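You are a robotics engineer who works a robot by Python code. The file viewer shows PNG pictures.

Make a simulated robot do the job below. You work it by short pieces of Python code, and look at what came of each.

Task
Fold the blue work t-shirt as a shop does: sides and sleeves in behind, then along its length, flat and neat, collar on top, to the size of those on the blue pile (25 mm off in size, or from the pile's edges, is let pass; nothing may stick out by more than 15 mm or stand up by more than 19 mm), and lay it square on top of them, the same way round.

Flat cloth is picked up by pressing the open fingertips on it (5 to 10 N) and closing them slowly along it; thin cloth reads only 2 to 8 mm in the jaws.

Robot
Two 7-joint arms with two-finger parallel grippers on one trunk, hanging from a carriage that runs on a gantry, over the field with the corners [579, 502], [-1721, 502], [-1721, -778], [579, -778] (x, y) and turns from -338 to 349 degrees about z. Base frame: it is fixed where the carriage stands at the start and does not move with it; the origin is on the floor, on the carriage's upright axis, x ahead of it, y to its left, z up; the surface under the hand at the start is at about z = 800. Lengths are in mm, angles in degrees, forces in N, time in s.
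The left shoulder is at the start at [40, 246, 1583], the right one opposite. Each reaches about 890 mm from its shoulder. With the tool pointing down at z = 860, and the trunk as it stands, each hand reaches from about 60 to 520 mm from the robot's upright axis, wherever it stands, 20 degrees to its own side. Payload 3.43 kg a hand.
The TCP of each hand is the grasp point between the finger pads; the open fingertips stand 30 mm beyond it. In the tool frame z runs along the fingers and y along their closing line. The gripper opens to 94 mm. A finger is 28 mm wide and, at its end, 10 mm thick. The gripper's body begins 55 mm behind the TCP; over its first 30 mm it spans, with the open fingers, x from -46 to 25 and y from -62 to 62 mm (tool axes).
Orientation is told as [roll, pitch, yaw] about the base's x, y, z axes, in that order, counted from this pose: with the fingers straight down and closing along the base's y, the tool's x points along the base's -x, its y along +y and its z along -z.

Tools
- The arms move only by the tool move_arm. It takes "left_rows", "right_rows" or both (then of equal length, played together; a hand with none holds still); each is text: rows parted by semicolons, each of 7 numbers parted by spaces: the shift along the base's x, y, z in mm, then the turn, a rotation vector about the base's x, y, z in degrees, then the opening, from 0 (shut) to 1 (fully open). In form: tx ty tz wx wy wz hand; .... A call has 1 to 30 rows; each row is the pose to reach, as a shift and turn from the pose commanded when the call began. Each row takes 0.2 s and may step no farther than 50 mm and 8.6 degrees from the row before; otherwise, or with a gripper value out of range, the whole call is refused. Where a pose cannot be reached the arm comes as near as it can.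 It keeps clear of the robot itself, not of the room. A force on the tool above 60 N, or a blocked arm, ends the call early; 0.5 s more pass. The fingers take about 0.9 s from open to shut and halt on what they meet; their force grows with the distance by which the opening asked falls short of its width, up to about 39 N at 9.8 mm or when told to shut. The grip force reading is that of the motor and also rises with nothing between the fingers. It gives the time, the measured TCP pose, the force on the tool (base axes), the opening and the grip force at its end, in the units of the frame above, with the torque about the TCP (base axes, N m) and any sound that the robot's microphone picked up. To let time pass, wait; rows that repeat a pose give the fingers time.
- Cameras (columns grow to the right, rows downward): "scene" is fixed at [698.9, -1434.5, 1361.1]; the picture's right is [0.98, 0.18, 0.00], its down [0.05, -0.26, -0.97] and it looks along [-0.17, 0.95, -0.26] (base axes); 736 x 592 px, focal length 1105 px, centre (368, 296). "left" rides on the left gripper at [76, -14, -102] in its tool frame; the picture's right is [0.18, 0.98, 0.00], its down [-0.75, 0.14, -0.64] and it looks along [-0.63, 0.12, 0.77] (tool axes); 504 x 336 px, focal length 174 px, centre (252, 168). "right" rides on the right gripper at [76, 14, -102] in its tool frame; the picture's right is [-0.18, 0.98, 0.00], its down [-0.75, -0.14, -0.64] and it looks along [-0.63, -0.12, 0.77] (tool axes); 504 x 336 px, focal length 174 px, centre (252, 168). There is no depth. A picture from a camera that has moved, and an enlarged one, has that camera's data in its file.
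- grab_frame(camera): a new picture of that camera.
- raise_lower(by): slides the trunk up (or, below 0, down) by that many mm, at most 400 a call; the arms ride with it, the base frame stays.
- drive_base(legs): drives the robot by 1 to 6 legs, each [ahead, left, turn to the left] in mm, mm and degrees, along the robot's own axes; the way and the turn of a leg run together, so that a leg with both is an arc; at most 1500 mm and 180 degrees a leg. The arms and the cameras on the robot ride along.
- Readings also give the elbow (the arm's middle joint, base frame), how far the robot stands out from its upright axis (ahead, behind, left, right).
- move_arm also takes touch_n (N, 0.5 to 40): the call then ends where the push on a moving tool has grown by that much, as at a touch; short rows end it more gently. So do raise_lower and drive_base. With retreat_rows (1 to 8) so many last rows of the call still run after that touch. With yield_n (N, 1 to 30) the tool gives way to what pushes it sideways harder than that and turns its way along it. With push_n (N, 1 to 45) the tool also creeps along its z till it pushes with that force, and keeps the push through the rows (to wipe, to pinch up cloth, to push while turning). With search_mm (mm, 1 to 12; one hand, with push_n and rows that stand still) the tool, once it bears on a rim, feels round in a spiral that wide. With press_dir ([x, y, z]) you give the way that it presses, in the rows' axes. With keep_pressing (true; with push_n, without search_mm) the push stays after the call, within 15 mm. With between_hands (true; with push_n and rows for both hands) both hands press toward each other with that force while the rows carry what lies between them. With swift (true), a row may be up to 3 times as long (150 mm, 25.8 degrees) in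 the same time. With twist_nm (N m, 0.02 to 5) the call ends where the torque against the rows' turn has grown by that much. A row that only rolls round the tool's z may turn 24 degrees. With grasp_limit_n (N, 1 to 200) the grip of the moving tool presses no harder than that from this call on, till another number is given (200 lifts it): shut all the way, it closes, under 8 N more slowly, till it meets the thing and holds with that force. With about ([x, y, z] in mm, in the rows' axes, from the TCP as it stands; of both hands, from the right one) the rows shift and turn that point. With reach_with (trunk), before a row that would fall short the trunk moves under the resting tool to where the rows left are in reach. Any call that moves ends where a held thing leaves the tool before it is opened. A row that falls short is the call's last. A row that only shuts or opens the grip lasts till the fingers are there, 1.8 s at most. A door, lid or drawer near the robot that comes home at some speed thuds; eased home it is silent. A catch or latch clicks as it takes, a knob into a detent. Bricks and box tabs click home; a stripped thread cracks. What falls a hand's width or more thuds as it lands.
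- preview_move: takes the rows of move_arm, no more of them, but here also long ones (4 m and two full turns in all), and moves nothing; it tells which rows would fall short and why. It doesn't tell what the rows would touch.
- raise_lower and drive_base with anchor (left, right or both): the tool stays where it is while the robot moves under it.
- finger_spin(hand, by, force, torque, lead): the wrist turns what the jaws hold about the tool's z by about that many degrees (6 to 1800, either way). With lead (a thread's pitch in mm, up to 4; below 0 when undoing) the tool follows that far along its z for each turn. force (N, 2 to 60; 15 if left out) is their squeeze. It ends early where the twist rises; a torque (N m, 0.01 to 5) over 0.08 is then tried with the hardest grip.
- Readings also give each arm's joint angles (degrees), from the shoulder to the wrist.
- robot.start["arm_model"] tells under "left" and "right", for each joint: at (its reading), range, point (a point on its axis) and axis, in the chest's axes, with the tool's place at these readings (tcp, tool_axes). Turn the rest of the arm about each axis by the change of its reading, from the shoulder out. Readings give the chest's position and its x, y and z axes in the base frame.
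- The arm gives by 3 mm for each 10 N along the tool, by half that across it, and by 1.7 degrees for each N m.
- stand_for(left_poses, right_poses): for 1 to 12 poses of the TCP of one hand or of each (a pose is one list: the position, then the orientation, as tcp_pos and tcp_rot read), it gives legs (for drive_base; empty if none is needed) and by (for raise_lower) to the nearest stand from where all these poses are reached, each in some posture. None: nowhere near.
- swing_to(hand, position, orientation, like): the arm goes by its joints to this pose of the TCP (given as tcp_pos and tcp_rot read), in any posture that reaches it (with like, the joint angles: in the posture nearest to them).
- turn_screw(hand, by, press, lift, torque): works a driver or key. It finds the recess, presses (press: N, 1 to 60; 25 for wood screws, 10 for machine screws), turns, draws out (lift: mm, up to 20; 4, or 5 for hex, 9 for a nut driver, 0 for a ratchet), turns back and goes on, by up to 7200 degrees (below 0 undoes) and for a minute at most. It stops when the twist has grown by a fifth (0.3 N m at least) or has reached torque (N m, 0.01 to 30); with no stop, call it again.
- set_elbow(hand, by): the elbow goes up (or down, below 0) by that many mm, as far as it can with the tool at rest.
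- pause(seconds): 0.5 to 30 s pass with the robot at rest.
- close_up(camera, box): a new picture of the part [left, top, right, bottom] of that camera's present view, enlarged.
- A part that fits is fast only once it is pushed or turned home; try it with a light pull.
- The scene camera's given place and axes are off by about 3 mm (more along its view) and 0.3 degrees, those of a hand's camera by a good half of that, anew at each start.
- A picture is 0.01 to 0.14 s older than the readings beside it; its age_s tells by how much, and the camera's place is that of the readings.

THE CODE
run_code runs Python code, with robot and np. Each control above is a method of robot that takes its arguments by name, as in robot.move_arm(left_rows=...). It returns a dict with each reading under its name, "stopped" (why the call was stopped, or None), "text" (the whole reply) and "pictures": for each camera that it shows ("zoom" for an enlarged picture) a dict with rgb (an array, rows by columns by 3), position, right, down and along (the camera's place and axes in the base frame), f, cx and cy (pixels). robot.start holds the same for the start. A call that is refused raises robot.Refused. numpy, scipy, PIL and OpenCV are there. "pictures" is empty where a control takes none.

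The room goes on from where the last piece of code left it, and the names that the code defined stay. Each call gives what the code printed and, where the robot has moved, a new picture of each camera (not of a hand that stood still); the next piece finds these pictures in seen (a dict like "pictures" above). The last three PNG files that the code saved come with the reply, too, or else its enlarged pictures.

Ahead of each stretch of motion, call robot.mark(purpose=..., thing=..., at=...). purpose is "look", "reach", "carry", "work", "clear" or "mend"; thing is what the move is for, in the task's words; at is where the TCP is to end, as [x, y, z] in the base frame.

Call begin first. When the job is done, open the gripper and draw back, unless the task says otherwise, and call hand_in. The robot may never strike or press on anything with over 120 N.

Request:
begin()

```text
The code runs in /workdir/runs/start0.
clock: 0.0
left_tcp_pos: [532.4, 163.4, 1089.0]
left_tcp_rot: [0.0, 0.0, 0.0]
left_ft_force: [0.0, 0.0, 0.0]
left_moment: [0.0, 0.0, 0.0]
left_width: 94.0
left_finger_force: 0.0
left_joint angles: [18.2, -2.9, -9.6, 77.6, 2.4, -96.1, 7.7]
left_elbow: [175.0, 224.0, 1272.0]
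right_tcp_pos: [532.3, -254.8, 1106.3]
right_tcp_rot: [0.0, 0.0, 0.2]
right_ft_force: [0.0, 0.0, 0.0]
right_moment: [0.0, 0.0, 0.0]
right_width: 94.0
right_finger_force: 0.1
right_joint angles: [17.3, 0.3, 1.1, 81.9, -0.5, -99.3, -0.9]
right_elbow: [171.0, -248.0, 1269.0]
trunk travel left (down, up): [-736.0, 45.0]
robot x, y, heading: [-3.8, -0.6, -0.0]
stands out: [580.0, 90.0, 310.0, 320.0]
chest position: [-0.0, 0.0, 1583.2]
chest axes: [[1.0, 0.0, 0.0], [0.0, 1.0, 0.0], [0.0, 0.0, 1.0]]
at 0 s; pictures: scene, right, left
```

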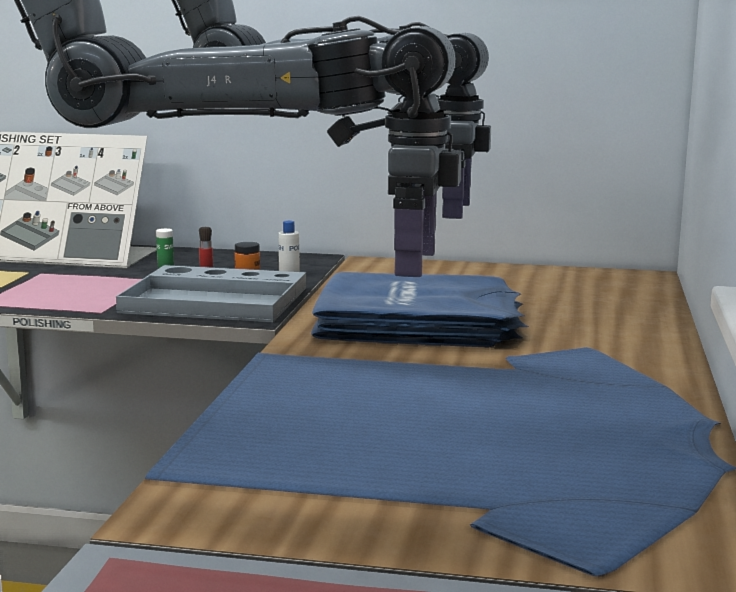

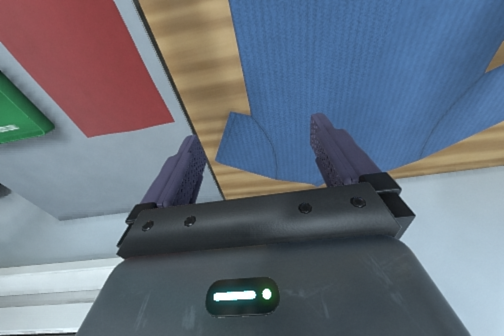

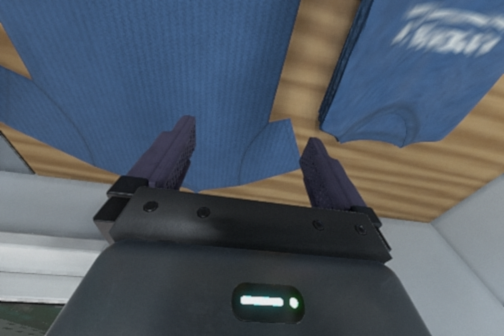

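```python
import numpy as np, cv2
from PIL import Image
print(robot.start.keys())
for k,p in robot.start['pictures'].items():
    print(k,{a:(np.round(b,4) if a!='rgb' else b.shape) for a,b in p.items() if not isinstance(b,str)})
print(robot.start['arm_model'])
S0=robot.start['pictures']
def save(p,name,scale=1):
    im=p['rgb'] if isinstance(p,dict) else p
    im=np.asarray(im).astype(np.uint8)
    if scale!=1: im=cv2.resize(im,None,fx=scale,fy=scale,interpolation=cv2.INTER_CUBIC)
    Image.fromarray(im).save(name)
z1=robot.close_up(camera='scene',box=[290,230,550,380])
z2=robot.close_up(camera='scene',box=[440,320,736,592])
z3=robot.close_up(camera='scene',box=[80,320,400,592])
print(z1.keys(), z1['text'])
```

```text
dict_keys(['stopped', 'text', 'clock', 'left_tcp_pos', 'left_tcp_rot', 'left_ft_force', 'left_moment', 'left_width', 'left_finger_force', 'left_joint angles', 'left_elbow', 'right_tcp_pos', 'right_tcp_rot', 'right_ft_force', 'right_moment', 'right_width', 'right_finger_force', 'right_joint angles', 'right_elbow', 'trunk travel left (down, up)', 'robot x, y, heading', 'stands out', 'chest position', 'chest axes', 'pictures', 'arm_model'])
scene {'position': array([  698.9, -1434.5,  1361.1]), 'right': array([0.9836, 0.1805, 0.    ]), 'down': array([ 0.0468, -0.2553, -0.9657]), 'along': array([-0.1743,  0.9499, -0.2596]), 'f': np.float64(1104.7), 'cx': np.float64(368.0), 'cy': np.float64(296.0), 'age_s': np.float64(0.033), 'rgb': (592, 736, 3)}
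right {'position': array([ 455.9, -240.8, 1207.9]), 'right': array([1.802e-01, 9.836e-01, 9.000e-04]), 'down': array([ 0.7543, -0.1388,  0.6417]), 'along': array([ 0.6313, -0.1148, -0.767 ]), 'f': np.float64(174.0), 'cx': np.float64(252.0), 'cy': np.float64(168.0), 'age_s': np.float64(0.018), 'rgb': (336, 504, 3)}
left {'position': array([ 455.3,  149.8, 1191.7]), 'right': array([-1.842e-01,  9.829e-01,  9.000e-04]), 'down': array([0.7536, 0.1407, 0.6421]), 'along': array([ 0.631 ,  0.119 , -0.7666]), 'f': np.float64(174.0), 'cx': np.float64(252.0), 'cy': np.float64(168.0), 'age_s': np.float64(0.037), 'rgb': (336, 504, 3)}
{'left': {'at': [18.24, -2.93, -9.65, 77.63, 2.36, -96.1, 7.72], 'range': [[-66.0, 170.0], [-23.0, 147.0], [-147.0, 147.0], [2.0, 144.0], [-84.0, 84.0], [-115.0, 115.0], [-172.0, 172.0]], 'point': [[40.0, 173.2, 0.0], [40.0, 246.2, 0.0], [71.8, 241.0, -96.4], [175.1, 223.6, -311.4], [455.4, 173.8, -312.5], [532.5, 163.4, -304.2], [532.5, 163.4, -359.2]], 'axis': [[0.0, -1.0, 0.0], [0.9498, 0.0, 0.3129], [-0.3125, 0.0511, 0.9485], [-0.1749, -0.9846, -0.0046], [-0.1052, 0.0141, 0.9944], [-0.1344, -0.9909, -0.0002], [0.0002, -0.0002, 1.0]], 'slides': [False, False, False, False, False, False, False], 'tcp': [532.4, 163.4, -494.2], 'tool_axes': [[-1.0, 0.0001, 0.0002], [0.0001, 1.0, 0.0002], [-0.0002, 0.0002, -1.0]]}, 'right': {'at': [17.35, 0.25, 1.11, 81.89, -0.52, -99.27, -0.85], 'range': [[-66.0, 170.0], [-23.0, 147.0], [-147.0, 147.0], [2.0, 144.0], [-84.0, 84.0], [-115.0, 115.0], [-172.0, 172.0]], 'point': [[40.0, -173.2, 0.0], [40.0, -246.2, 0.0], [70.3, -246.6, -97.0], [170.9, -248.3, -314.0], [455.2, -253.9, -299.5], [532.3, -254.8, -286.9], [532.3, -254.8, -341.9]], 'axis': [[0.0, -1.0, 0.0], [-0.9545, 0.0, -0.2982], [0.2982, -0.0044, -0.9545], [-0.0198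, -0.9998, -0.0016], [0.1606, -0.0016, -0.987], [-0.011, -0.9999, -0.0001], [-0.0004, 0.0001, -1.0]], 'slides': [False, False, False, False, False, False, False], 'tcp': [532.3, -254.8, -476.9], 'tool_axes': [[-1.0, -0.0039, 0.0004], [-0.0039, 1.0, 0.0001], [-0.0004, 0.0001, -1.0]]}}
dict_keys(['stopped', 'text', '2.83 times; it has an f, cx and cy of its own', 'pictures']) 2.83 times; it has an f, cx and cy of its own
at 0 s; pictures: 002_zoom.png, 003_zoom.png, 004_zoom.png
```

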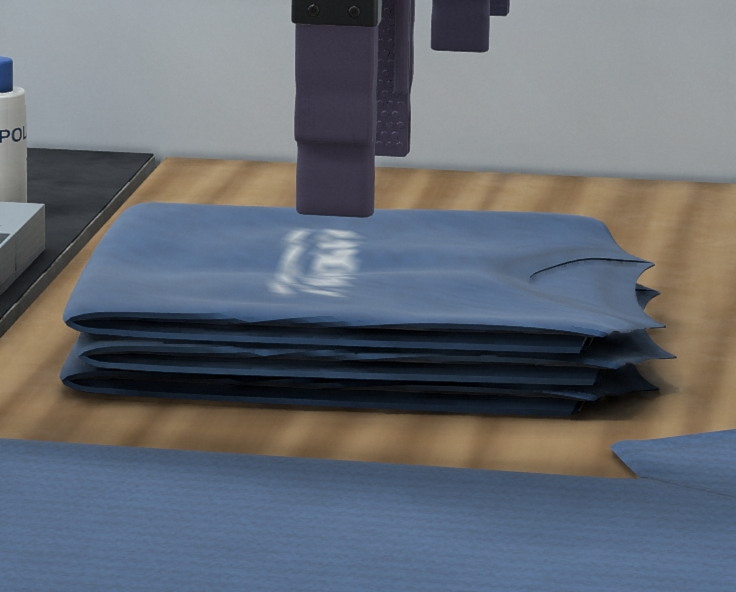

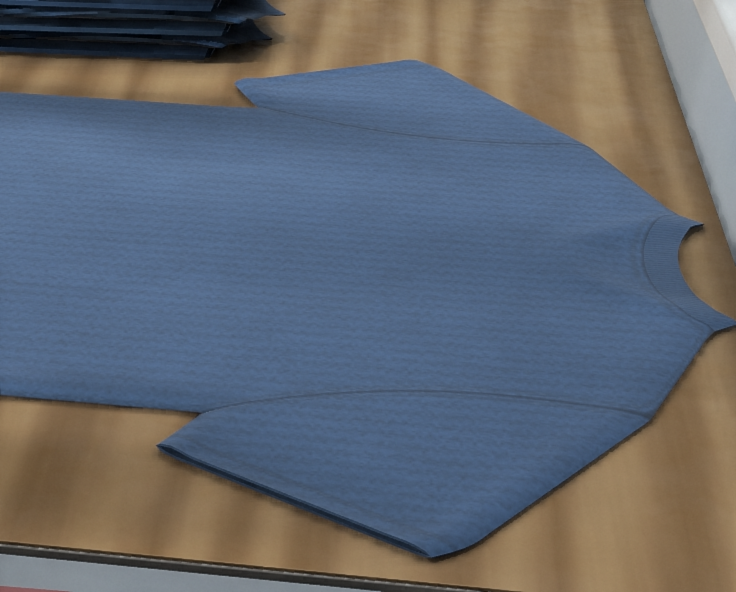

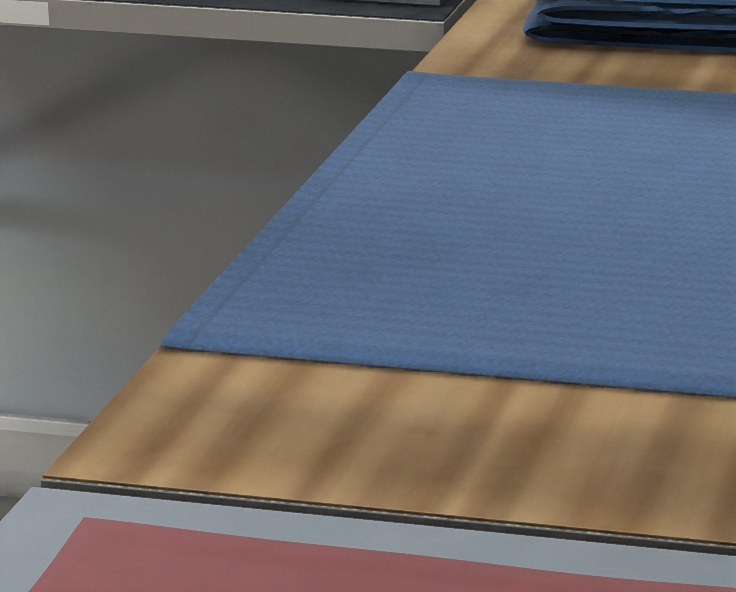

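```python
def ray(p,u,v):
    d=np.array(p['along'])+np.array(p['right'])*(u-p['cx'])/p['f']+np.array(p['down'])*(v-p['cy'])/p['f']
    return np.array(p['position'],float),d
def bp(p,u,v,z=800):
    o,d=ray(p,u,v); return o+d*(z-o[2])/d[2]
def proj(p,P):
    q=np.asarray(P,float)-np.array(p['position'])
    w=q@np.array(p['along'])
    return np.stack([p['cx']+p['f']*(q@np.array(p['right']))/w,p['cy']+p['f']*(q@np.array(p['down']))/w],-1)
def tri(obs):
    A=np.zeros((3,3));b=np.zeros(3)
    for p,u,v in obs:
        o,d=ray(p,u,v);d/=np.linalg.norm(d);M=np.eye(3)-np.outer(d,d);A+=M;b+=M@o
    X=np.linalg.solve(A,b)
    return X,[np.round(proj(p,X)-[u,v],1) for p,u,v in obs]
def ortho(p,z=800,xr=(150,1050),yr=(-600,600),s=1.0,grid=50):
    # picture: up = +x, left = +y
    xs=np.arange(xr[1],xr[0],-1/s); ys=np.arange(yr[1],yr[0],-1/s)
    X,Y=np.meshgrid(xs,ys,indexing='ij')
    P=np.stack([X,Y,np.full_like(X,z)],-1)
    uv=proj(p,P).astype(np.float32)
    im=cv2.remap(np.ascontiguousarray(p['rgb']).astype(np.uint8),uv[...,0]-0.5,uv[...,1]-0.5,cv2.INTER_CUBIC)
    w=(P-np.array(p['position']))@np.array(p['along']); im[w<=0]=0
    if grid:
        ov=im.copy()
        for x in range(int(np.ceil(xr[0]/grid)*grid),xr[1]+1,grid):
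            r=int(round((xr[1]-x)*s)); cv2.line(ov,(0,r),(im.shape[1],r),(255,255,255),1)
        for y in range(int(np.ceil(yr[0]/grid)*grid),yr[1]+1,grid):
            c=int(round((yr[1]-y)*s)); cv2.line(ov,(c,0),(c,im.shape[0]),(255,255,255),1)
        im=cv2.addWeighted(ov,0.25,im,0.75,0)
        for x in range(int(np.ceil(xr[0]/grid)*grid),xr[1]+1,grid):
            r=int(round((xr[1]-x)*s)); cv2.putText(im,str(x),(2,r-2),0,0.4,(255,255,0),1)
        for y in range(int(np.ceil(yr[0]/grid)*grid),yr[1]+1,grid):
            c=int(round((yr[1]-y)*s)); cv2.putText(im,str(y),(c+2,12),0,0.4,(255,255,0),1)
    return im
save(ortho(S0['scene']),'o1.png');save(ortho(S0['left']),'o2.png');save(ortho(S0['right']),'o3.png')
```

```text
at 0 s; pictures: o1.png, o2.png, o3.png
```

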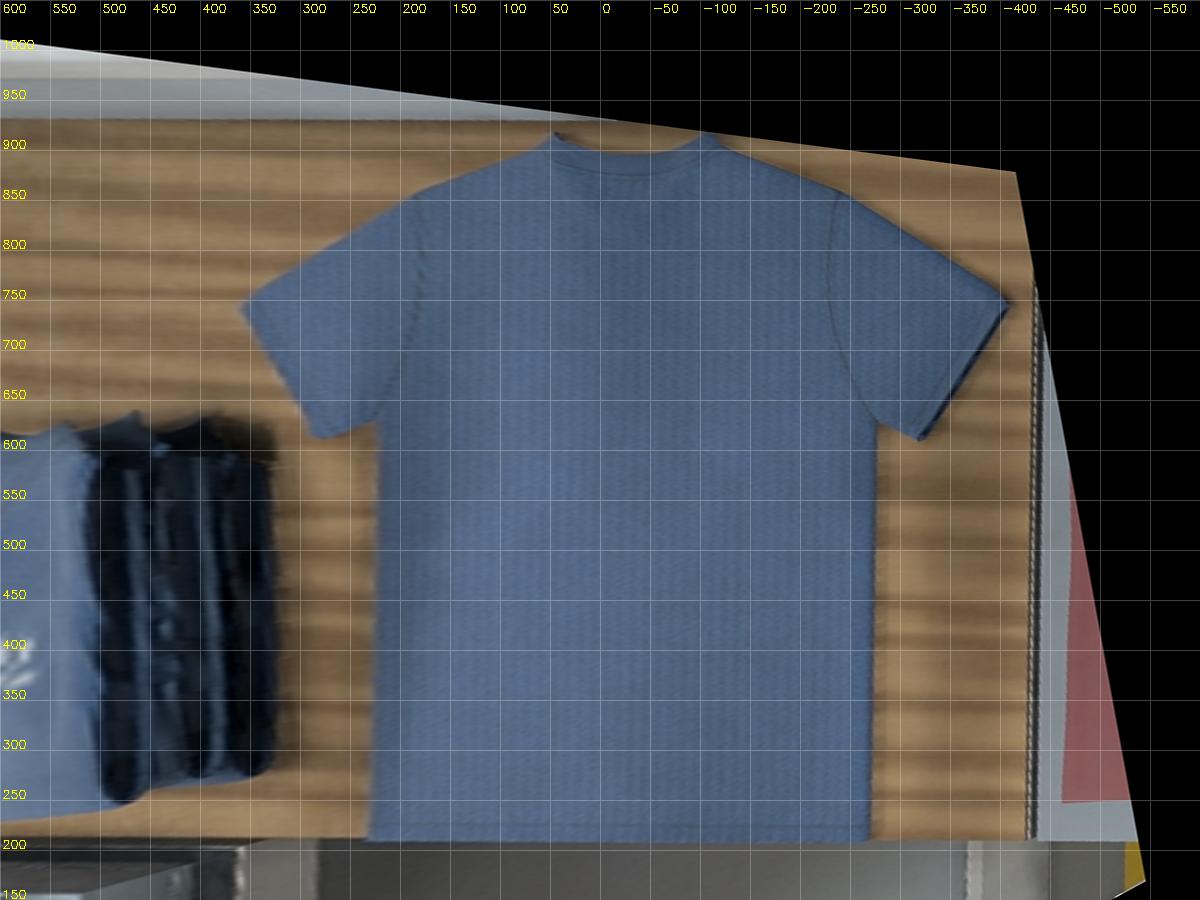

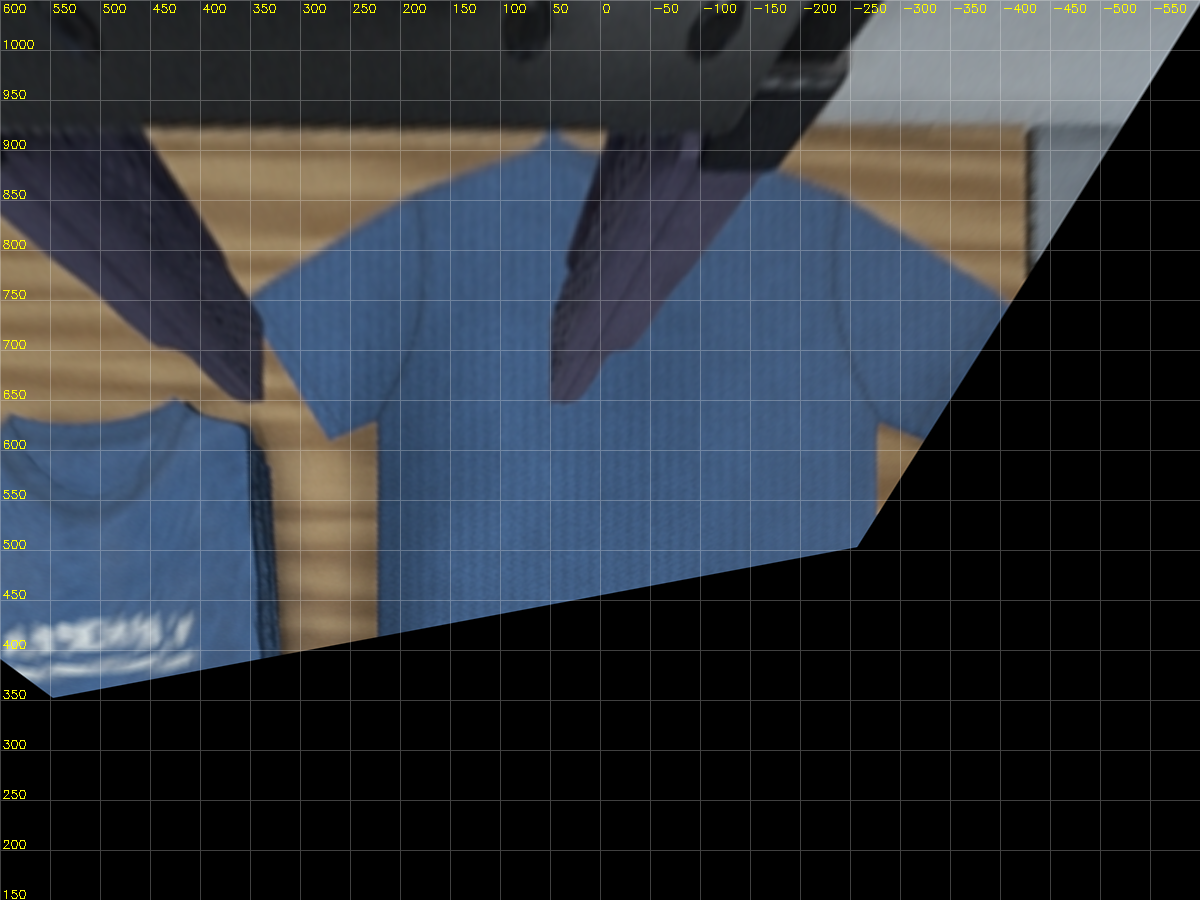

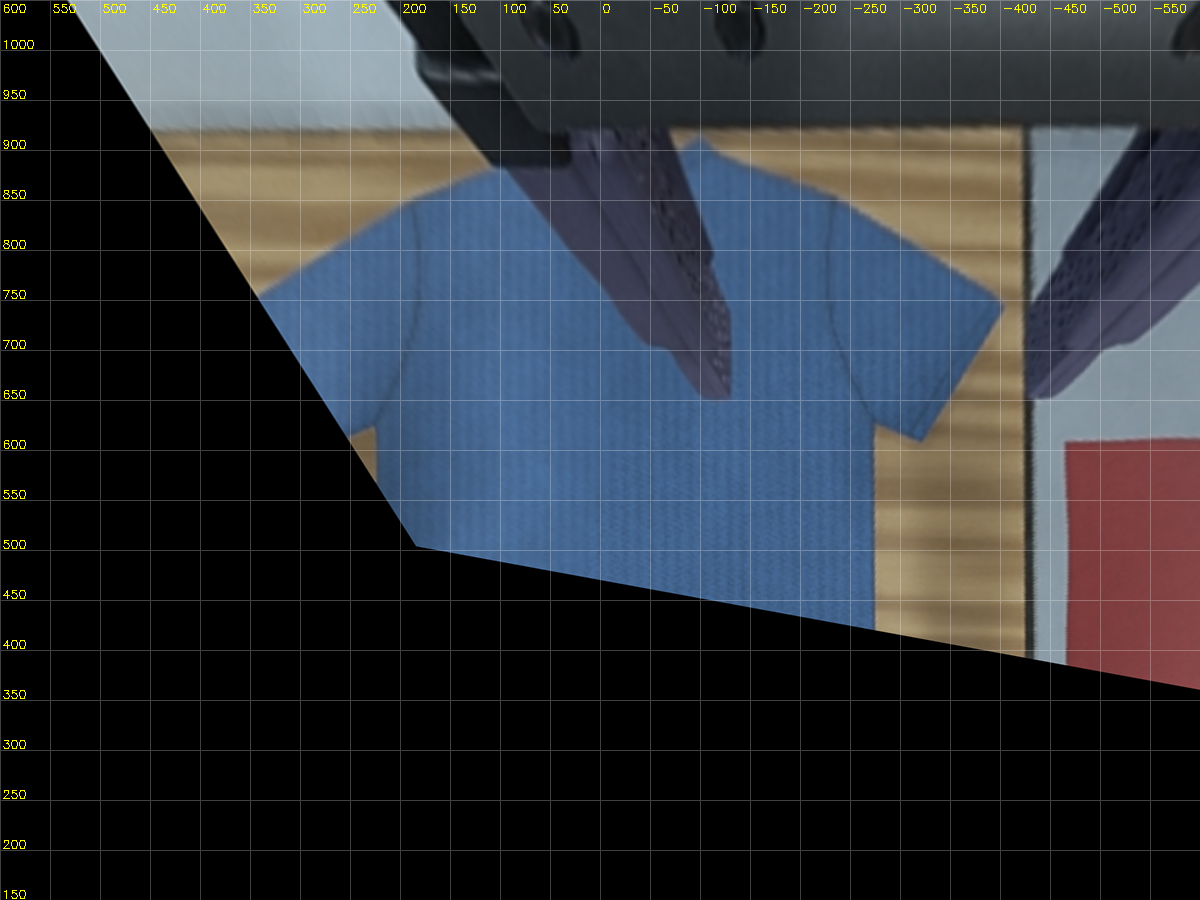

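```python
zl=robot.close_up(camera='left',box=[300,0,504,160])['pictures']['zoom']
za=robot.close_up(camera='scene',box=[430,260,552,358])['pictures']['zoom']
zb=robot.close_up(camera='scene',box=[295,260,417,358])['pictures']['zoom']
for z in (zl,za,zb): print(z['rgb'].shape,z['f'],z['cx'],z['cy'])
```

```text
(336, 504, 3) 365.4 -25.2 352.8
(592, 736, 3) 6664.3 -374.0 217.6
(592, 736, 3) 6664.3 440.4 217.6
at 0 s; pictures: 005_zoom.png, 006_zoom.png, 007_zoom.png
```

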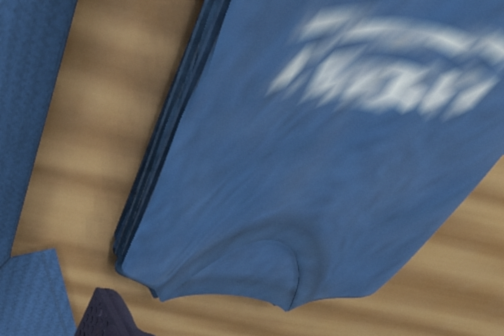

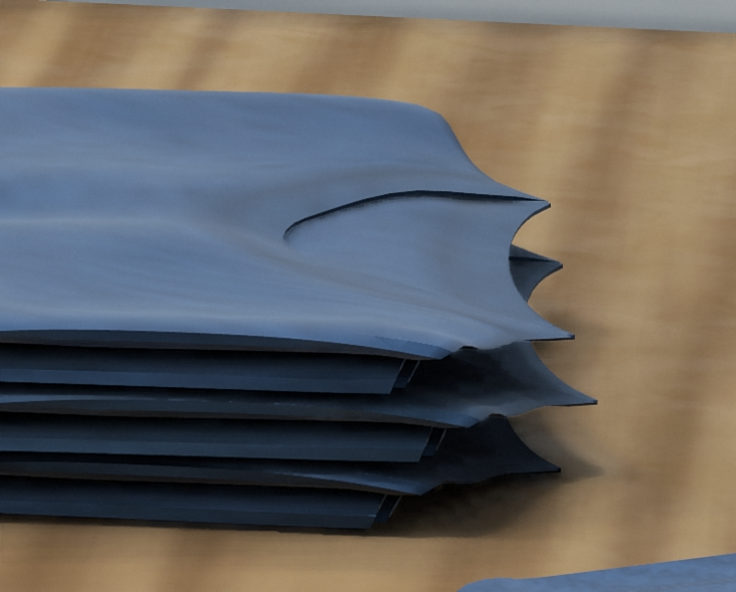

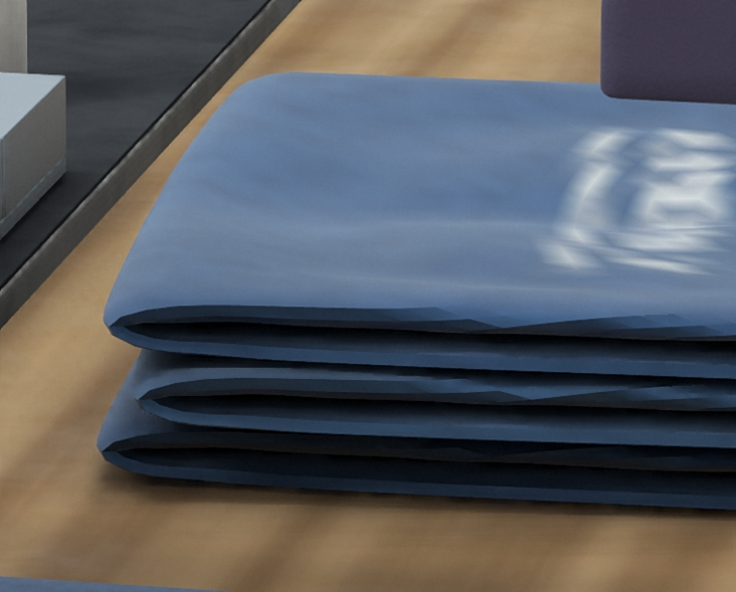

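```python
print('collar tip far',tri([(za,550,204),(zl,287,311)]))
print('collar tip near',tri([(za,574,336),(zl,161,301)]))
print('shoulder far',tri([(za,438,112),(zl,372,295)]))
print('shoulder near',tri([(za,440,358),(zl,121,272)]))
print('neck front',tri([(za,285,236),(zl,272,240)]))
for z in (845,850,855,860):
    print(z,'near fold corner',bp(zb,105,320,z).round(),'far fold corner',bp(zb,250,78,z).round(),'near edge',bp(zb,400,310,z).round(),bp(za,100,333,z).round(),'far edge',bp(zb,500,80,z).round(),bp(za,100,88,z).round())
    print('   left cam near edge',bp(zl,232,0,z).round(),bp(zl,125,262,z).round(),'far',bp(zl,503,155,z).round(),bp(zl,378,290,z).round())
print('bottom',bp(zb,100,455,805).round(),bp(zb,400,495,800).round(),bp(za,370,528,800).round(),bp(za,560,470,812).round())
save(ortho(S0['scene'],z=855,xr=(200,700),yr=(250,750),s=1.6),'o1.png');save(ortho(zl,z=855,xr=(200,700),yr=(250,750),s=1.6),'o2.png')
# the sill and the far walls
zs=robot.close_up(camera='scene',box=[560,200,736,420])['pictures']['zoom']; save(zs,'o3.png')
```

```text
collar tip far (array([620.61397887, 550.02179411, 836.23805329]), [array([-3.1,  2.3]), array([-0.,  1.])])
collar tip near (array([634.41953428, 398.17620438, 837.93915146]), [array([-4.2,  2.7]), array([-0. ,  1.3])])
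shoulder far (array([581.27661999, 614.9849299 , 846.8698535 ]), [array([-5.5,  3.6]), array([-0.2,  1.9])])
shoulder near (array([602.01374797, 330.72620239, 849.97560109]), [array([ 0.9, -0.3]), array([ 0. , -0.2])])
neck front (array([546.30152896, 465.21659939, 845.15495124]), [array([-5.1,  2.3]), array([-0.4,  1.8])])
845 near fold corner [279. 327. 845.] far fold corner [260. 614. 845.] near edge [359. 353. 845.] [506. 355. 845.] far edge [340. 626. 845.] [473. 639. 845.]
   left cam near edge [399. 319. 845.] [593. 333. 845.] far [442. 606. 845.] [573. 617. 845.]
850 near fold corner [283. 310. 850.] far fold corner [265. 594. 850.] near edge [363. 335. 850.] [507. 338. 850.] far edge [344. 606. 850.] [476. 619. 850.]
   left cam near edge [400. 316. 850.] [591. 330. 850.] far [442. 599. 850.] [572. 610. 850.]
855 near fold corner [288. 293. 855.] far fold corner [269. 574. 855.] near edge [366. 318. 855.] [509. 321. 855.] far edge [347. 586. 855.] [478. 599. 855.]
   left cam near edge [400. 314. 855.] [589. 327. 855.] far [442. 593. 855.] [570. 603. 855.]
860 near fold corner [292. 276. 860.] far fold corner [273. 554. 860.] near edge [369. 301. 860.] [511. 303. 860.] far edge [351. 566. 860.] [480. 579. 860.]
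   left cam near edge [401. 311. 860.] [587. 325. 860.] far [442. 586. 860.] [568. 596. 860.]
bottom [277. 328. 805.] [365. 321. 800.] [584. 331. 800.] [635. 356. 812.]
at 0 s; pictures: o1.png, o2.png, o3.png
```

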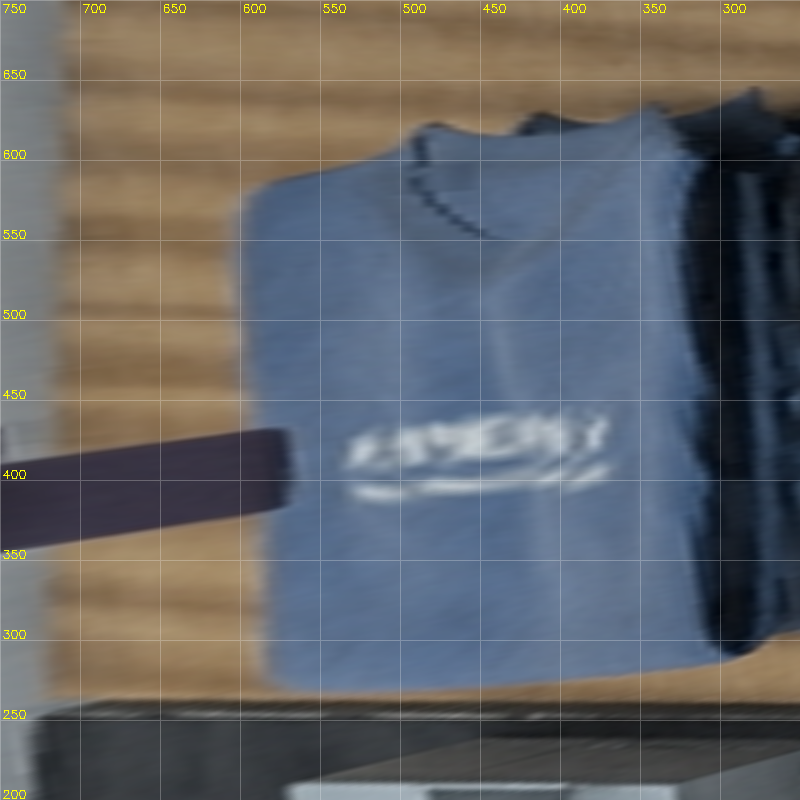

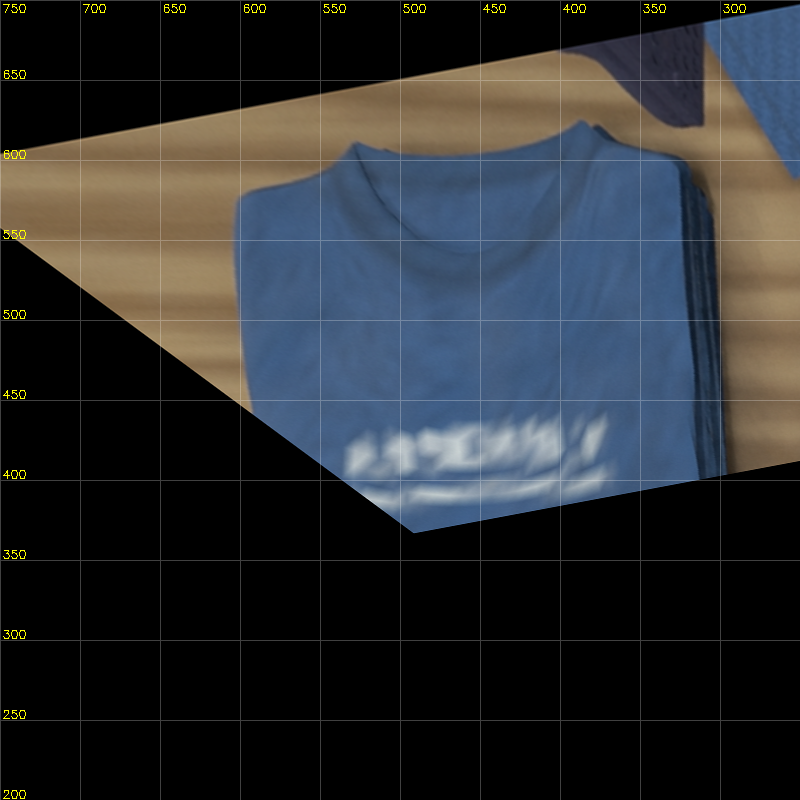

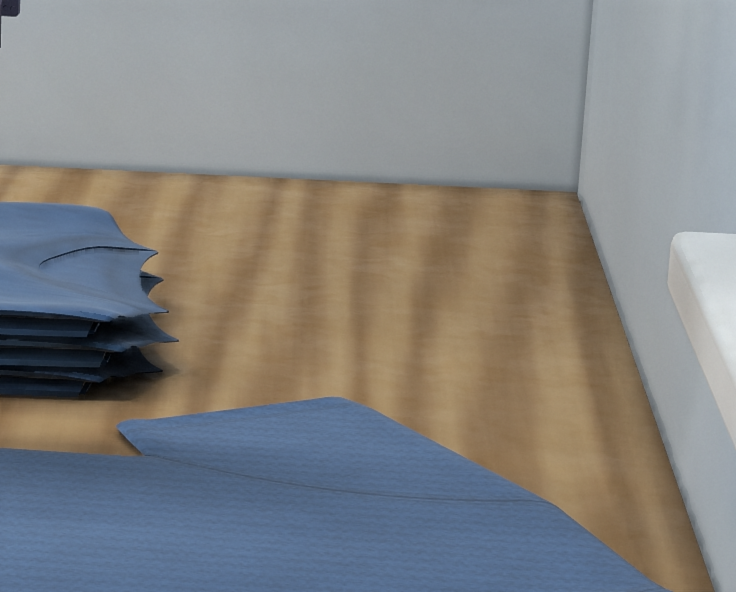

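```python
zr=robot.close_up(camera='right',box=[0,180,200,336])['pictures']['zoom']
zl2=robot.close_up(camera='left',box=[0,150,200,336])['pictures']['zoom']
z4=robot.close_up(camera='scene',box=[0,120,370,420])['pictures']['zoom']
print('table far corner',bp(zs,578,190,800).round(), 'table edge', bp(zs,715,590,800).round())
def atx(p,u,v,x):
    o,d=ray(p,u,v); return (o+d*(x-o[0])/d[0]).round()
for x in (860,880,900,920,940):
    print(x,atx(zs,675,243,x),atx(zs,736,365,x),atx(zs,668,280,x),atx(zs,736,455,x), atx(S0['right'],60,263,x),atx(S0['left'],50,234,x))
```

```text
table far corner [935. 944. 800.] table edge [931.  63. 800.]
860 [ 860. -214. 1053.] [ 860. -395. 1055.] [ 860. -202. 1034.] [ 860. -412. 1028.] [ 860. -851. 1008.] [ 860. -197. 1004.]
880 [ 880.  -62. 1014.] [ 880. -266. 1017.] [880. -49. 993.] [ 880. -285.  987.] [ 880. -882.  998.] [ 880. -214.  995.]
900 [900.  90. 976.] [ 900. -136.  979.] [900. 104. 952.] [ 900. -158.  945.] [ 900. -912.  988.] [ 900. -231.  986.]
920 [920. 241. 938.] [920.  -7. 942.] [920. 257. 912.] [920. -31. 904.] [ 920. -942.  978.] [ 920. -248.  976.]
940 [940. 393. 899.] [940. 122. 904.] [940. 410. 871.] [940.  96. 863.] [ 940. -972.  968.] [ 940. -265.  967.]
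at 0 s; pictures: 009_zoom.png, 010_zoom.png, 011_zoom.png
```

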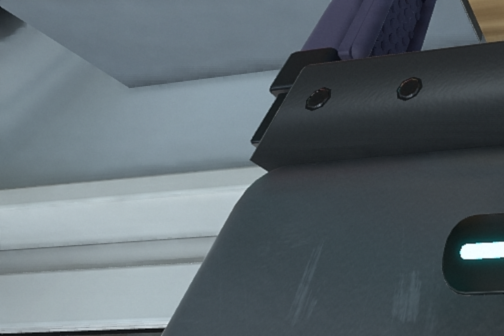

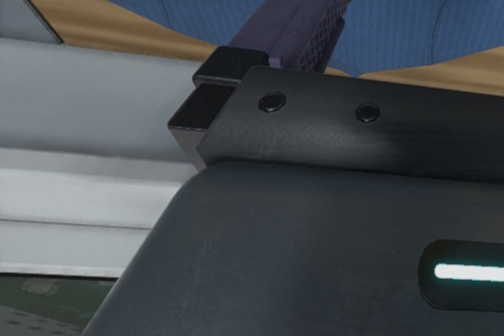

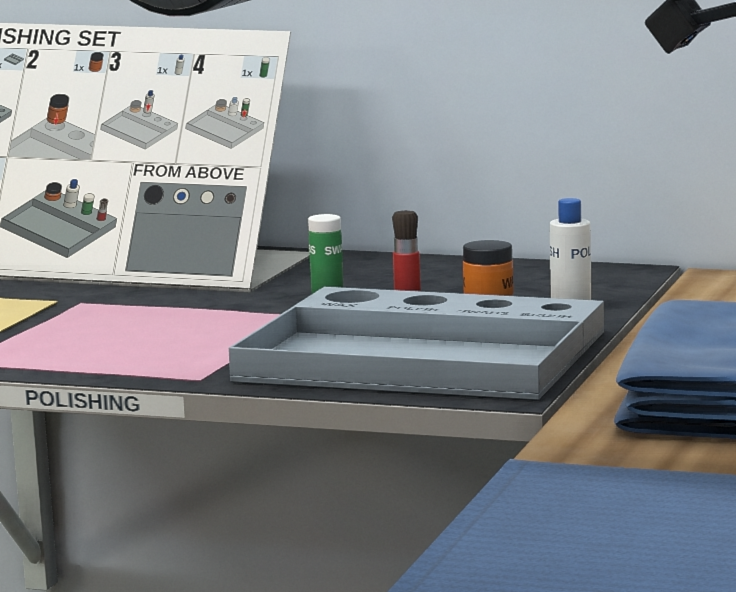

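```python
from scipy.spatial.transform import Rotation as Rot, Slerp
from scipy.optimize import least_squares
AM=robot.start['arm_model']
R0=np.diag([-1.,1,-1])
def Rrpy(r): return Rot.from_euler('xyz',r,degrees=True).as_matrix()@R0
def rpy(R): return Rot.from_matrix(R@R0.T).as_euler('xyz',degrees=True)
def RV(v): return Rot.from_rotvec(np.radians(v)).as_matrix()
def fk(h,q):
    m=AM[h];R=np.eye(3);t=np.zeros(3);pts=[]
    for i in range(7):
        p=np.array(m['point'][i]);a=np.array(m['axis'][i]);a=a/np.linalg.norm(a)
        pts.append(R@p+t)
        Ri=cv2.Rodrigues(a*np.radians(q[i]-m['at'][i]))[0]
        t=t+R@(p-Ri@p);R=R@Ri
    return R@np.array(m['tcp'])+t,R@np.array(m['tool_axes']).T,np.array(pts)
def ik(h,P,R,st,q0=None):
    # st = x,y,heading,chest z
    Rb=RV([0,0,st[2]]);c=np.array([st[0],st[1],st[3]])
    Pl=Rb.T@(np.array(P)-c);Rl=Rb.T@R
    rg=np.array(AM[h]['range'],float)
    if q0 is None:
        q0=np.array([0,5,0,80,0,-70,0.]); 
        best=min(((np.linalg.norm(fk(h,np.r_[q0[:6],j])[1]-Rl),j) for j in range(-160,161,20)));q0[6]=best[1]
    def f(q):
        p,r,_=fk(h,q)
        return np.r_[p-Pl,200*cv2.Rodrigues(r@Rl.T)[0].ravel(),0.02*(q[1]-5),0.02*q[2],0.01*q[4]]
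    s=least_squares(f,np.clip(q0,rg[:,0]+3.1,rg[:,1]-3.1),bounds=(rg[:,0]+3,rg[:,1]-3),max_nfev=60)
    pts=fk(h,s.x)[2]@Rb.T+c
    return s.x,np.linalg.norm(s.fun[:6]),pts
def tipPose(tip,yaw,tiltvec):
    R=RV(tiltvec)@Rrpy([0,0,yaw]); return np.array(tip,float)-30*R[:,2],R
keysL=[tipPose([738,-358,802],180,[0,0,0]),tipPose([738,-167,945],180,[-20,0,0]),tipPose([738,-4,818],180,[-40,0,0]),tipPose([738,50,870],180,[-40,0,0]),
       tipPose([738,307,802],180,[0,0,0]),tipPose([738,116,945],180,[20,0,0]),tipPose([738,-47,822],180,[40,0,0]),tipPose([738,-100,870],180,[30,0,0])]
keysR=[tipPose([235,-236,802],0,[0,0,0]),tipPose([235,-120,818],0,[-40,0,0]),tipPose([235,190,802],0,[0,0,0]),tipPose([235,70,818],0,[40,0,0])]
for st in ([490,170,-90,1480],[490,200,-90,1450],[490,130,-90,1520],[490,250,-90,1540]):
    print(st)
    for h,ks in (('left',keysL),('right',keysR)):
        for P,R in ks:
            q,e,pts=ik(h,P,R,st);print('  ',h,P.round(),q.round(),round(e,1),pts[3].round())
print(robot.stand_for(left_poses=[list(P)+list(rpy(R)) for P,R in keysL],right_poses=[list(P)+list(rpy(R)) for P,R in keysR]))
```

```text
[490, 170, -90, 1480]
   left [ 738. -358.  832.] [ 23.   1.  -1.  46.  -4. -69. -85.] 0.0 [ 743.  -32. 1181.]
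   left [ 738. -157.  973.] [-30.   3.   0. 122.  -7. -72. -82.] 0.0 [ 752.  270. 1170.]
   left [738.  15. 841.] [-52.  14. -13. 101.  14.  -9. -79.] 0.0 [ 809.  372. 1252.]
   left [738.  69. 893.] [-63.  20. -18. 111.  22.  -7. -77.] 0.0 [ 844.  403. 1308.]
   left [738. 307. 832.] [-63.  35. -37. 101.  23. -32. -57.] 0.0 [ 913.  377. 1326.]
   left [738. 106. 973.] [-53.   9.  -8. 132.  20. -98. -99.] 0.0 [ 784.  381. 1255.]
   left [738. -66. 845.] [  -7.    0.   -1.   78.    2. -111.  -92.] 0.0 [ 738.  142. 1140.]
   left [ 738. -115.  896.] [  -8.    0.    0.   90.    0. -112.  -90.] 1.0 [ 737.  144. 1140.]
   right [ 235. -236.  832.] [ -1.   2.   1.  77.  -8. -76. -83.] 0.0 [ 232.  106. 1141.]
   right [ 235. -101.  841.] [-38.   9.  -7.  98.   5. -20. -82.] 0.0 [ 197.  314. 1197.]
   right [235. 190. 832.] [-61.  21. -15. 108.   4. -45. -67.] 0.0 [ 127.  395. 1301.]
   right [235.  51. 841.] [ -25.    1.   -0.   92.    4. -106.  -94.] 0.0 [ 238.  246. 1160.]
[490, 200, -90, 1450]
   left [ 738. -358.  832.] [ 28.   2.  -1.  44.  -7. -72. -83.] 0.0 [ 745.  -25. 1165.]
   left [ 738. -157.  973.] [-24.  -0.   1. 123.  -2. -79. -89.] 0.0 [ 735.  270. 1128.]
   left [738.  15. 841.] [-51.  17. -15. 107.  16. -16. -78.] 0.0 [ 828.  395. 1222.]
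   left [738.  69. 893.] [-63.  22. -17. 118.  22. -14. -78.] 0.0 [ 854.  430. 1279.]
   left [738. 307. 832.] [-63.  40. -38. 109.  24. -38. -55.] 0.0 [ 939.  391. 1305.]
   left [738. 106. 973.] [ -50.    2.   -1.  136.    4. -106.  -92.] 0.0 [ 748.  399. 1208.]
   left [738. -66. 845.] [  -5.    0.    0.   81.    0. -112.  -90.] 14.9 [ 737.  161. 1110.]
   left [ 738. -115.  896.] [  -6.    0.    0.   92.    0. -112.  -90.] 19.1 [ 737.  162. 1110.]
   right [ 235. -236.  832.] [  2.   1.   1.  78.  -6. -80. -85.] 0.0 [ 237.  115. 1113.]
   right [ 235. -101.  841.] [-36.  14. -11. 103.   8. -27. -78.] 0.0 [ 168.  329. 1165.]
   right [235. 190. 832.] [-63.  17.  -9. 115.   0. -51. -72.] 0.0 [ 151.  436. 1274.]
   right [235.  51. 841.] [ -23.    0.    1.   95.    0. -112.  -91.] 1.3 [ 241.  264. 1126.]
[490, 130, -90, 1520]
   left [ 738. -358.  832.] [ 19.   2.  -2.  45.  -5. -64. -85.] 0.0 [ 744.  -48. 1209.]
   left [ 738. -157.  973.] [-35.  14.  -6. 119.  -7. -63. -70.] 0.0 [ 813.  253. 1232.]
   left [738.  15. 841.] [-50.  15. -18.  90.  18.  -1. -75.] 0.0 [ 817.  322. 1285.]
   left [738.  69. 893.] [-63.  13. -14. 101.  16.   2. -79.] 0.0 [ 808.  371. 1343.]
   left [738. 307. 832.] [-63.  25. -31.  88.  18. -23. -61.] 0.0 [ 866.  357. 1354.]
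   left [738. 106. 973.] [-59.  -1.   1. 126.  -3. -88. -89.] 0.0 [ 731.  363. 1317.]
   left [738. -66. 845.] [ -10.   -0.    1.   74.   -2. -103.  -89.] 0.0 [ 736.  120. 1181.]
   left [ 738. -115.  896.] [ -12.    0.   -0.   88.    2. -105.  -91.] 0.0 [ 738.  131. 1182.]
   right [ 235. -236.  832.] [ -5.   3.  -0.  74.  -7. -69. -82.] 0.0 [ 228.   90. 1180.]
   right [ 235. -101.  841.] [-39.   6.  -5.  90.   4. -11. -84.] 0.0 [ 212.  280. 1239.]
   right [235. 190. 832.] [-60.  19. -16.  98.   6. -36. -69.] 0.0 [ 142.  354. 1331.]
   right [235.  51. 841.] [-27.   0.   2.  85.  -2. -98. -89.] 0.0 [ 243.  218. 1205.]
[490, 250, -90, 1540]
   left [ 738. -358.  832.] [ 41.   0.   0.  10.  -0. -43. -90.] 55.5 [ 737.  -35. 1304.]
   left [ 738. -157.  973.] [-15.   3.  -1. 101.  -5. -66. -83.] 0.0 [ 753.  266. 1205.]
   left [738.  15. 841.] [-35.  11. -14.  85.  11.  -9. -77.] 0.0 [ 796.  378. 1250.]
   left [738.  69. 893.] [-48.  15. -15.  99.  14. -11. -78.] 0.0 [ 813.  433. 1295.]
   left [738. 307. 832.] [-56.  19. -19.  93.   7. -35. -67.] 0.1 [ 839.  461. 1334.]
   left [738. 106. 973.] [-37.   0.   0. 116.   1. -99. -91.] 0.0 [ 737.  389. 1251.]
   left [738. -66. 845.] [ 15.   0.   1.  40.  -3. -95. -87.] 0.0 [ 739.   91. 1221.]
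   left [ 738. -115.  896.] [  10.    0.    0.   60.   -0. -100.  -90.] 0.0 [ 737.  119. 1212.]
   right [ 235. -236.  832.] [ 22.   1.  -0.  37.  -3. -59. -88.] 0.0 [ 237.   56. 1237.]
   right [ 235. -101.  841.] [-21.   7.  -8.  78.   3. -16. -81.] 0.0 [ 207.  302. 1214.]
   right [235. 190. 832.] [-47.  11.  -8.  95.  -3. -48. -75.] 0.0 [ 184.  431. 1288.]
   right [235.  51. 841.] [ -7.   0.   1.  66.  -1. -99. -90.] 0.0 [ 241.  222. 1200.]
{'stopped': None, 'text': 'legs: [[225.0, 0.0, 0.0], [0.0, 0.0, -60.0]]\nby: -300.0', 'legs': [[225.0, 0.0, 0.0], [0.0, 0.0, -60.0]], 'by': -300.0, 'pictures': {}}
at 0 s; pictures: scene
```

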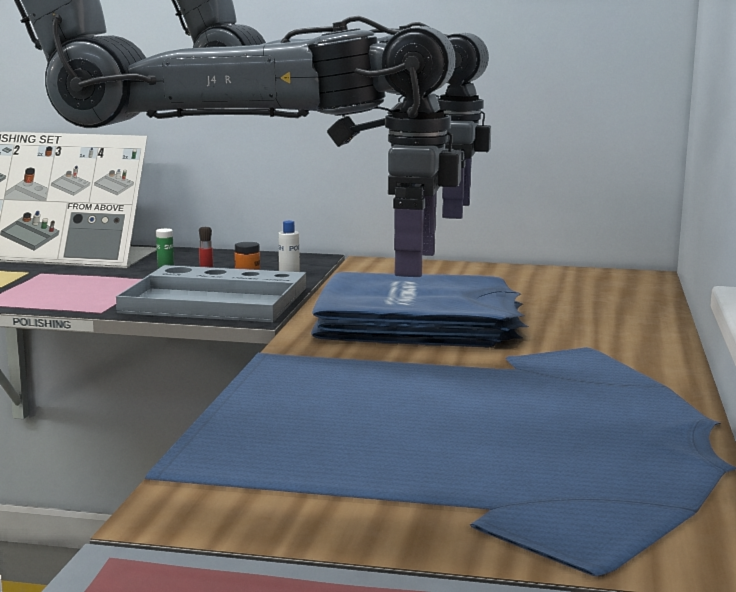

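```python
last=robot.start
def show(r):
    global last
    last=r
    print('t',r.get('clock'),'stopped',r['stopped'],'base',r.get('robot x, y, heading'),'chest',r.get('chest position'))
    for h in ('left','right'):
        if h+'_tcp_pos' in r: print(' ',h,r[h+'_tcp_pos'],r[h+'_tcp_rot'],'F',r[h+'_ft_force'],'w',r[h+'_width'],'g',r[h+'_finger_force'],'q',r[h+'_joint angles'],'el',r[h+'_elbow'])
    return r
def arcleg(cur,tgt):
    th=np.radians(tgt[2]-cur[2]); d=(RV([0,0,-cur[2]])@np.r_[np.array(tgt[:2])-np.array(cur[:2]),0])[:2]
    if abs(th)<1e-6: return [float(d[0]),float(d[1]),0.]
    M=np.array([[np.sin(th),-(1-np.cos(th))],[1-np.cos(th),np.sin(th)]])/th
    a=np.linalg.solve(M,d); return [float(a[0]),float(a[1]),float(tgt[2]-cur[2])]
leg=arcleg(last['robot x, y, heading'],[450,190,-90]);print(leg)
robot.mark(purpose='reach',thing='blue work t-shirt, right sleeve and hem corner',at=[738,-358,832])
r=show(robot.drive_base(legs=[leg]));print(r['text'])
```

```text
[206.71679660620848, 506.1105764933157, -90.0]
t 4.3 stopped None base [456.4, 186.9, -91.1] chest [453.1, 189.5, 1583.2]
  left [607.7, -345.6, 1088.9] [0.0, 0.0, -90.9] F [0.8, 0.0, 1.5] w 94.0 g 0.0 q [18.2, -2.9, -9.6, 77.6, 2.4, -96.1, 7.7] el [674.0, 11.0, 1272.0]
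  right [189.6, -338.5, 1106.3] [0.0, 0.0, -90.7] F [0.2, 0.3, -0.7] w 94.0 g 0.0 q [17.3, 0.2, 1.1, 81.9, -0.5, -99.3, -0.9] el [202.0, 23.0, 1269.0]
clock: 4.3
left_tcp_pos: [607.7, -345.6, 1088.9]
left_tcp_rot: [0.0, 0.0, -90.9]
left_ft_force: [0.8, 0.0, 1.5]
left_moment: [-0.15, 0.01, -0.11]
left_width: 94.0
left_finger_force: 0.0
left_joint angles: [18.2, -2.9, -9.6, 77.6, 2.4, -96.1, 7.7]
left_elbow: [674.0, 11.0, 1272.0]
right_tcp_pos: [189.6, -338.5, 1106.3]
right_tcp_rot: [0.0, 0.0, -90.7]
right_ft_force: [0.2, 0.3, -0.7]
right_moment: [-0.02, 0.13, -0.14]
right_width: 94.0
right_finger_force: 0.0
right_joint angles: [17.3, 0.2, 1.1, 81.9, -0.5, -99.3, -0.9]
right_elbow: [202.0, 23.0, 1269.0]
trunk travel left (down, up): [-736.0, 45.0]
robot x, y, heading: [456.4, 186.9, -91.1]
stands out: [580.0, 90.0, 310.0, 320.0]
chest position: [453.1, 189.5, 1583.2]
chest axes: [[-0.0164, -0.9999, 0.0], [0.9999, -0.0164, -0.0001], [0.0001, 0.0, 1.0]]
cut short: leg 1
at 4 s; pictures: scene, right, left
```

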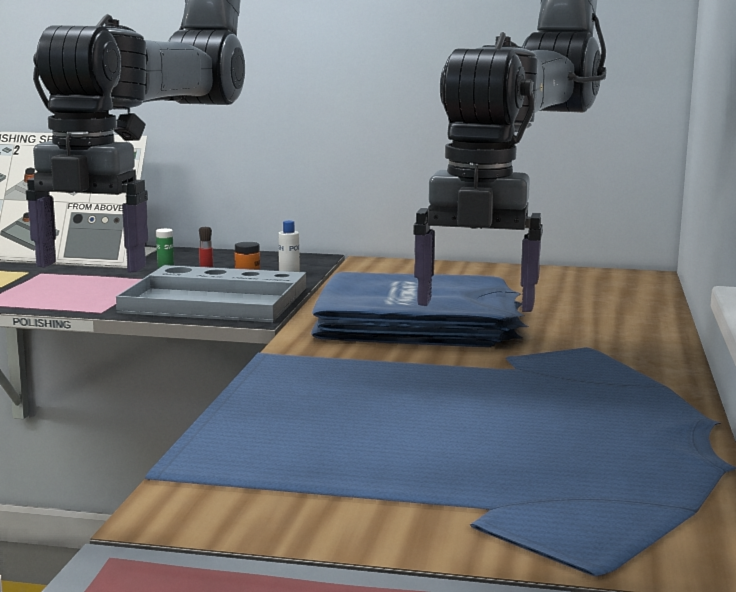

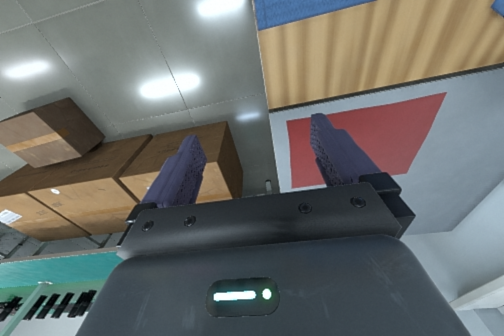

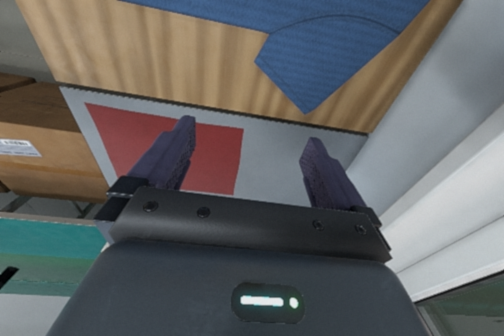

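```python
def cur(h): return np.array(last[h+'_tcp_pos'],float),Rrpy(last[h+'_tcp_rot']),float(last[h+'_width'])
def rows(h,seq,base=None):
    P0,Rr,_=base or cur(h); out=[]
    for P,R,w in seq:
        rv=np.degrees(Rot.from_matrix(R@Rr.T).as_rotvec())
        out.append(' '.join('%.2f'%v for v in np.r_[np.array(P)-P0,rv])+' %.4f'%np.clip(w/94,0,1))
    return '; '.join(out)
def ease(n,k=0.5):
    t=np.arange(1,n+1)/n; return (1-k)*t+k*(0.5-0.5*np.cos(np.pi*t))
def lerp(a,b,n,k=0.4,tr=None):
    sl=Slerp([0,1],Rot.from_matrix([a[1],b[1]]))
    ts=ease(n,k); trs=ts if tr is None else tr
    return [(a[0]+(np.array(b[0])-a[0])*t,sl(min(u,1)).as_matrix(),a[2]+(b[2]-a[2])*t) for t,u in zip(ts,trs)]
def mk(L=None,R=None):
    kw={}
    if L is not None: kw['left_rows']=rows('left',L)
    if R is not None: kw['right_rows']=rows('right',R)
    return kw
def go(L=None,R=None,**kw): return show(robot.move_arm(**mk(L,R),**kw))
def pv(L=None,R=None): 
    t=robot.preview_move(**mk(L,R))['text'];print(t);return t
def TP(tip,yaw,tilt=(0,0,0),w=0): 
    P,R=tipPose(tip,yaw,tilt); return (P,R,w)
Pl=seen
print(bp(seen['left'],307,114,803).round(),bp(seen['left'],255,61,803).round(),bp(seen['left'],270,33,803).round(),bp(seen['right'],258,30,803).round())
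save(ortho(seen['left'],803,xr=(500,950),yr=(-480,-180),s=2),'o1.png');save(ortho(seen['right'],803,xr=(150,550),yr=(-480,-180),s=2),'o2.png')
show(robot.raise_lower(by=-110))
L=lerp(cur('left'),TP([738,-358,850],180,w=44),12,k=0.1);R=lerp(cur('right'),TP([238,-236,850],0,w=44),12,k=0.1)
pv(L,R)
```

```text
[ 746. -407.  803.] [ 609. -323.  803.] [ 628. -277.  803.] [ 213. -275.  803.]
t 6.2 stopped None base [456.6, 186.8, -91.1] chest [453.3, 189.3, 1473.1]
  left [608.1, -346.1, 979.3] [0.0, 0.0, -90.9] F [0.4, 1.8, 1.7] w 94.0 g 0.0 q [18.3, -3.0, -9.3, 77.6, 1.3, -96.1, 8.6] el [674.0, 10.0, 1162.0]
  right [189.8, -338.8, 996.5] [0.0, 0.0, -90.7] F [0.1, -0.2, 0.8] w 94.0 g 0.2 q [17.4, 0.3, 1.1, 81.9, -0.4, -99.3, -1.0] el [202.0, 23.0, 1159.0]
every row is in reach
at 6 s; pictures: scene, right, left, o1.png, o2.png
```

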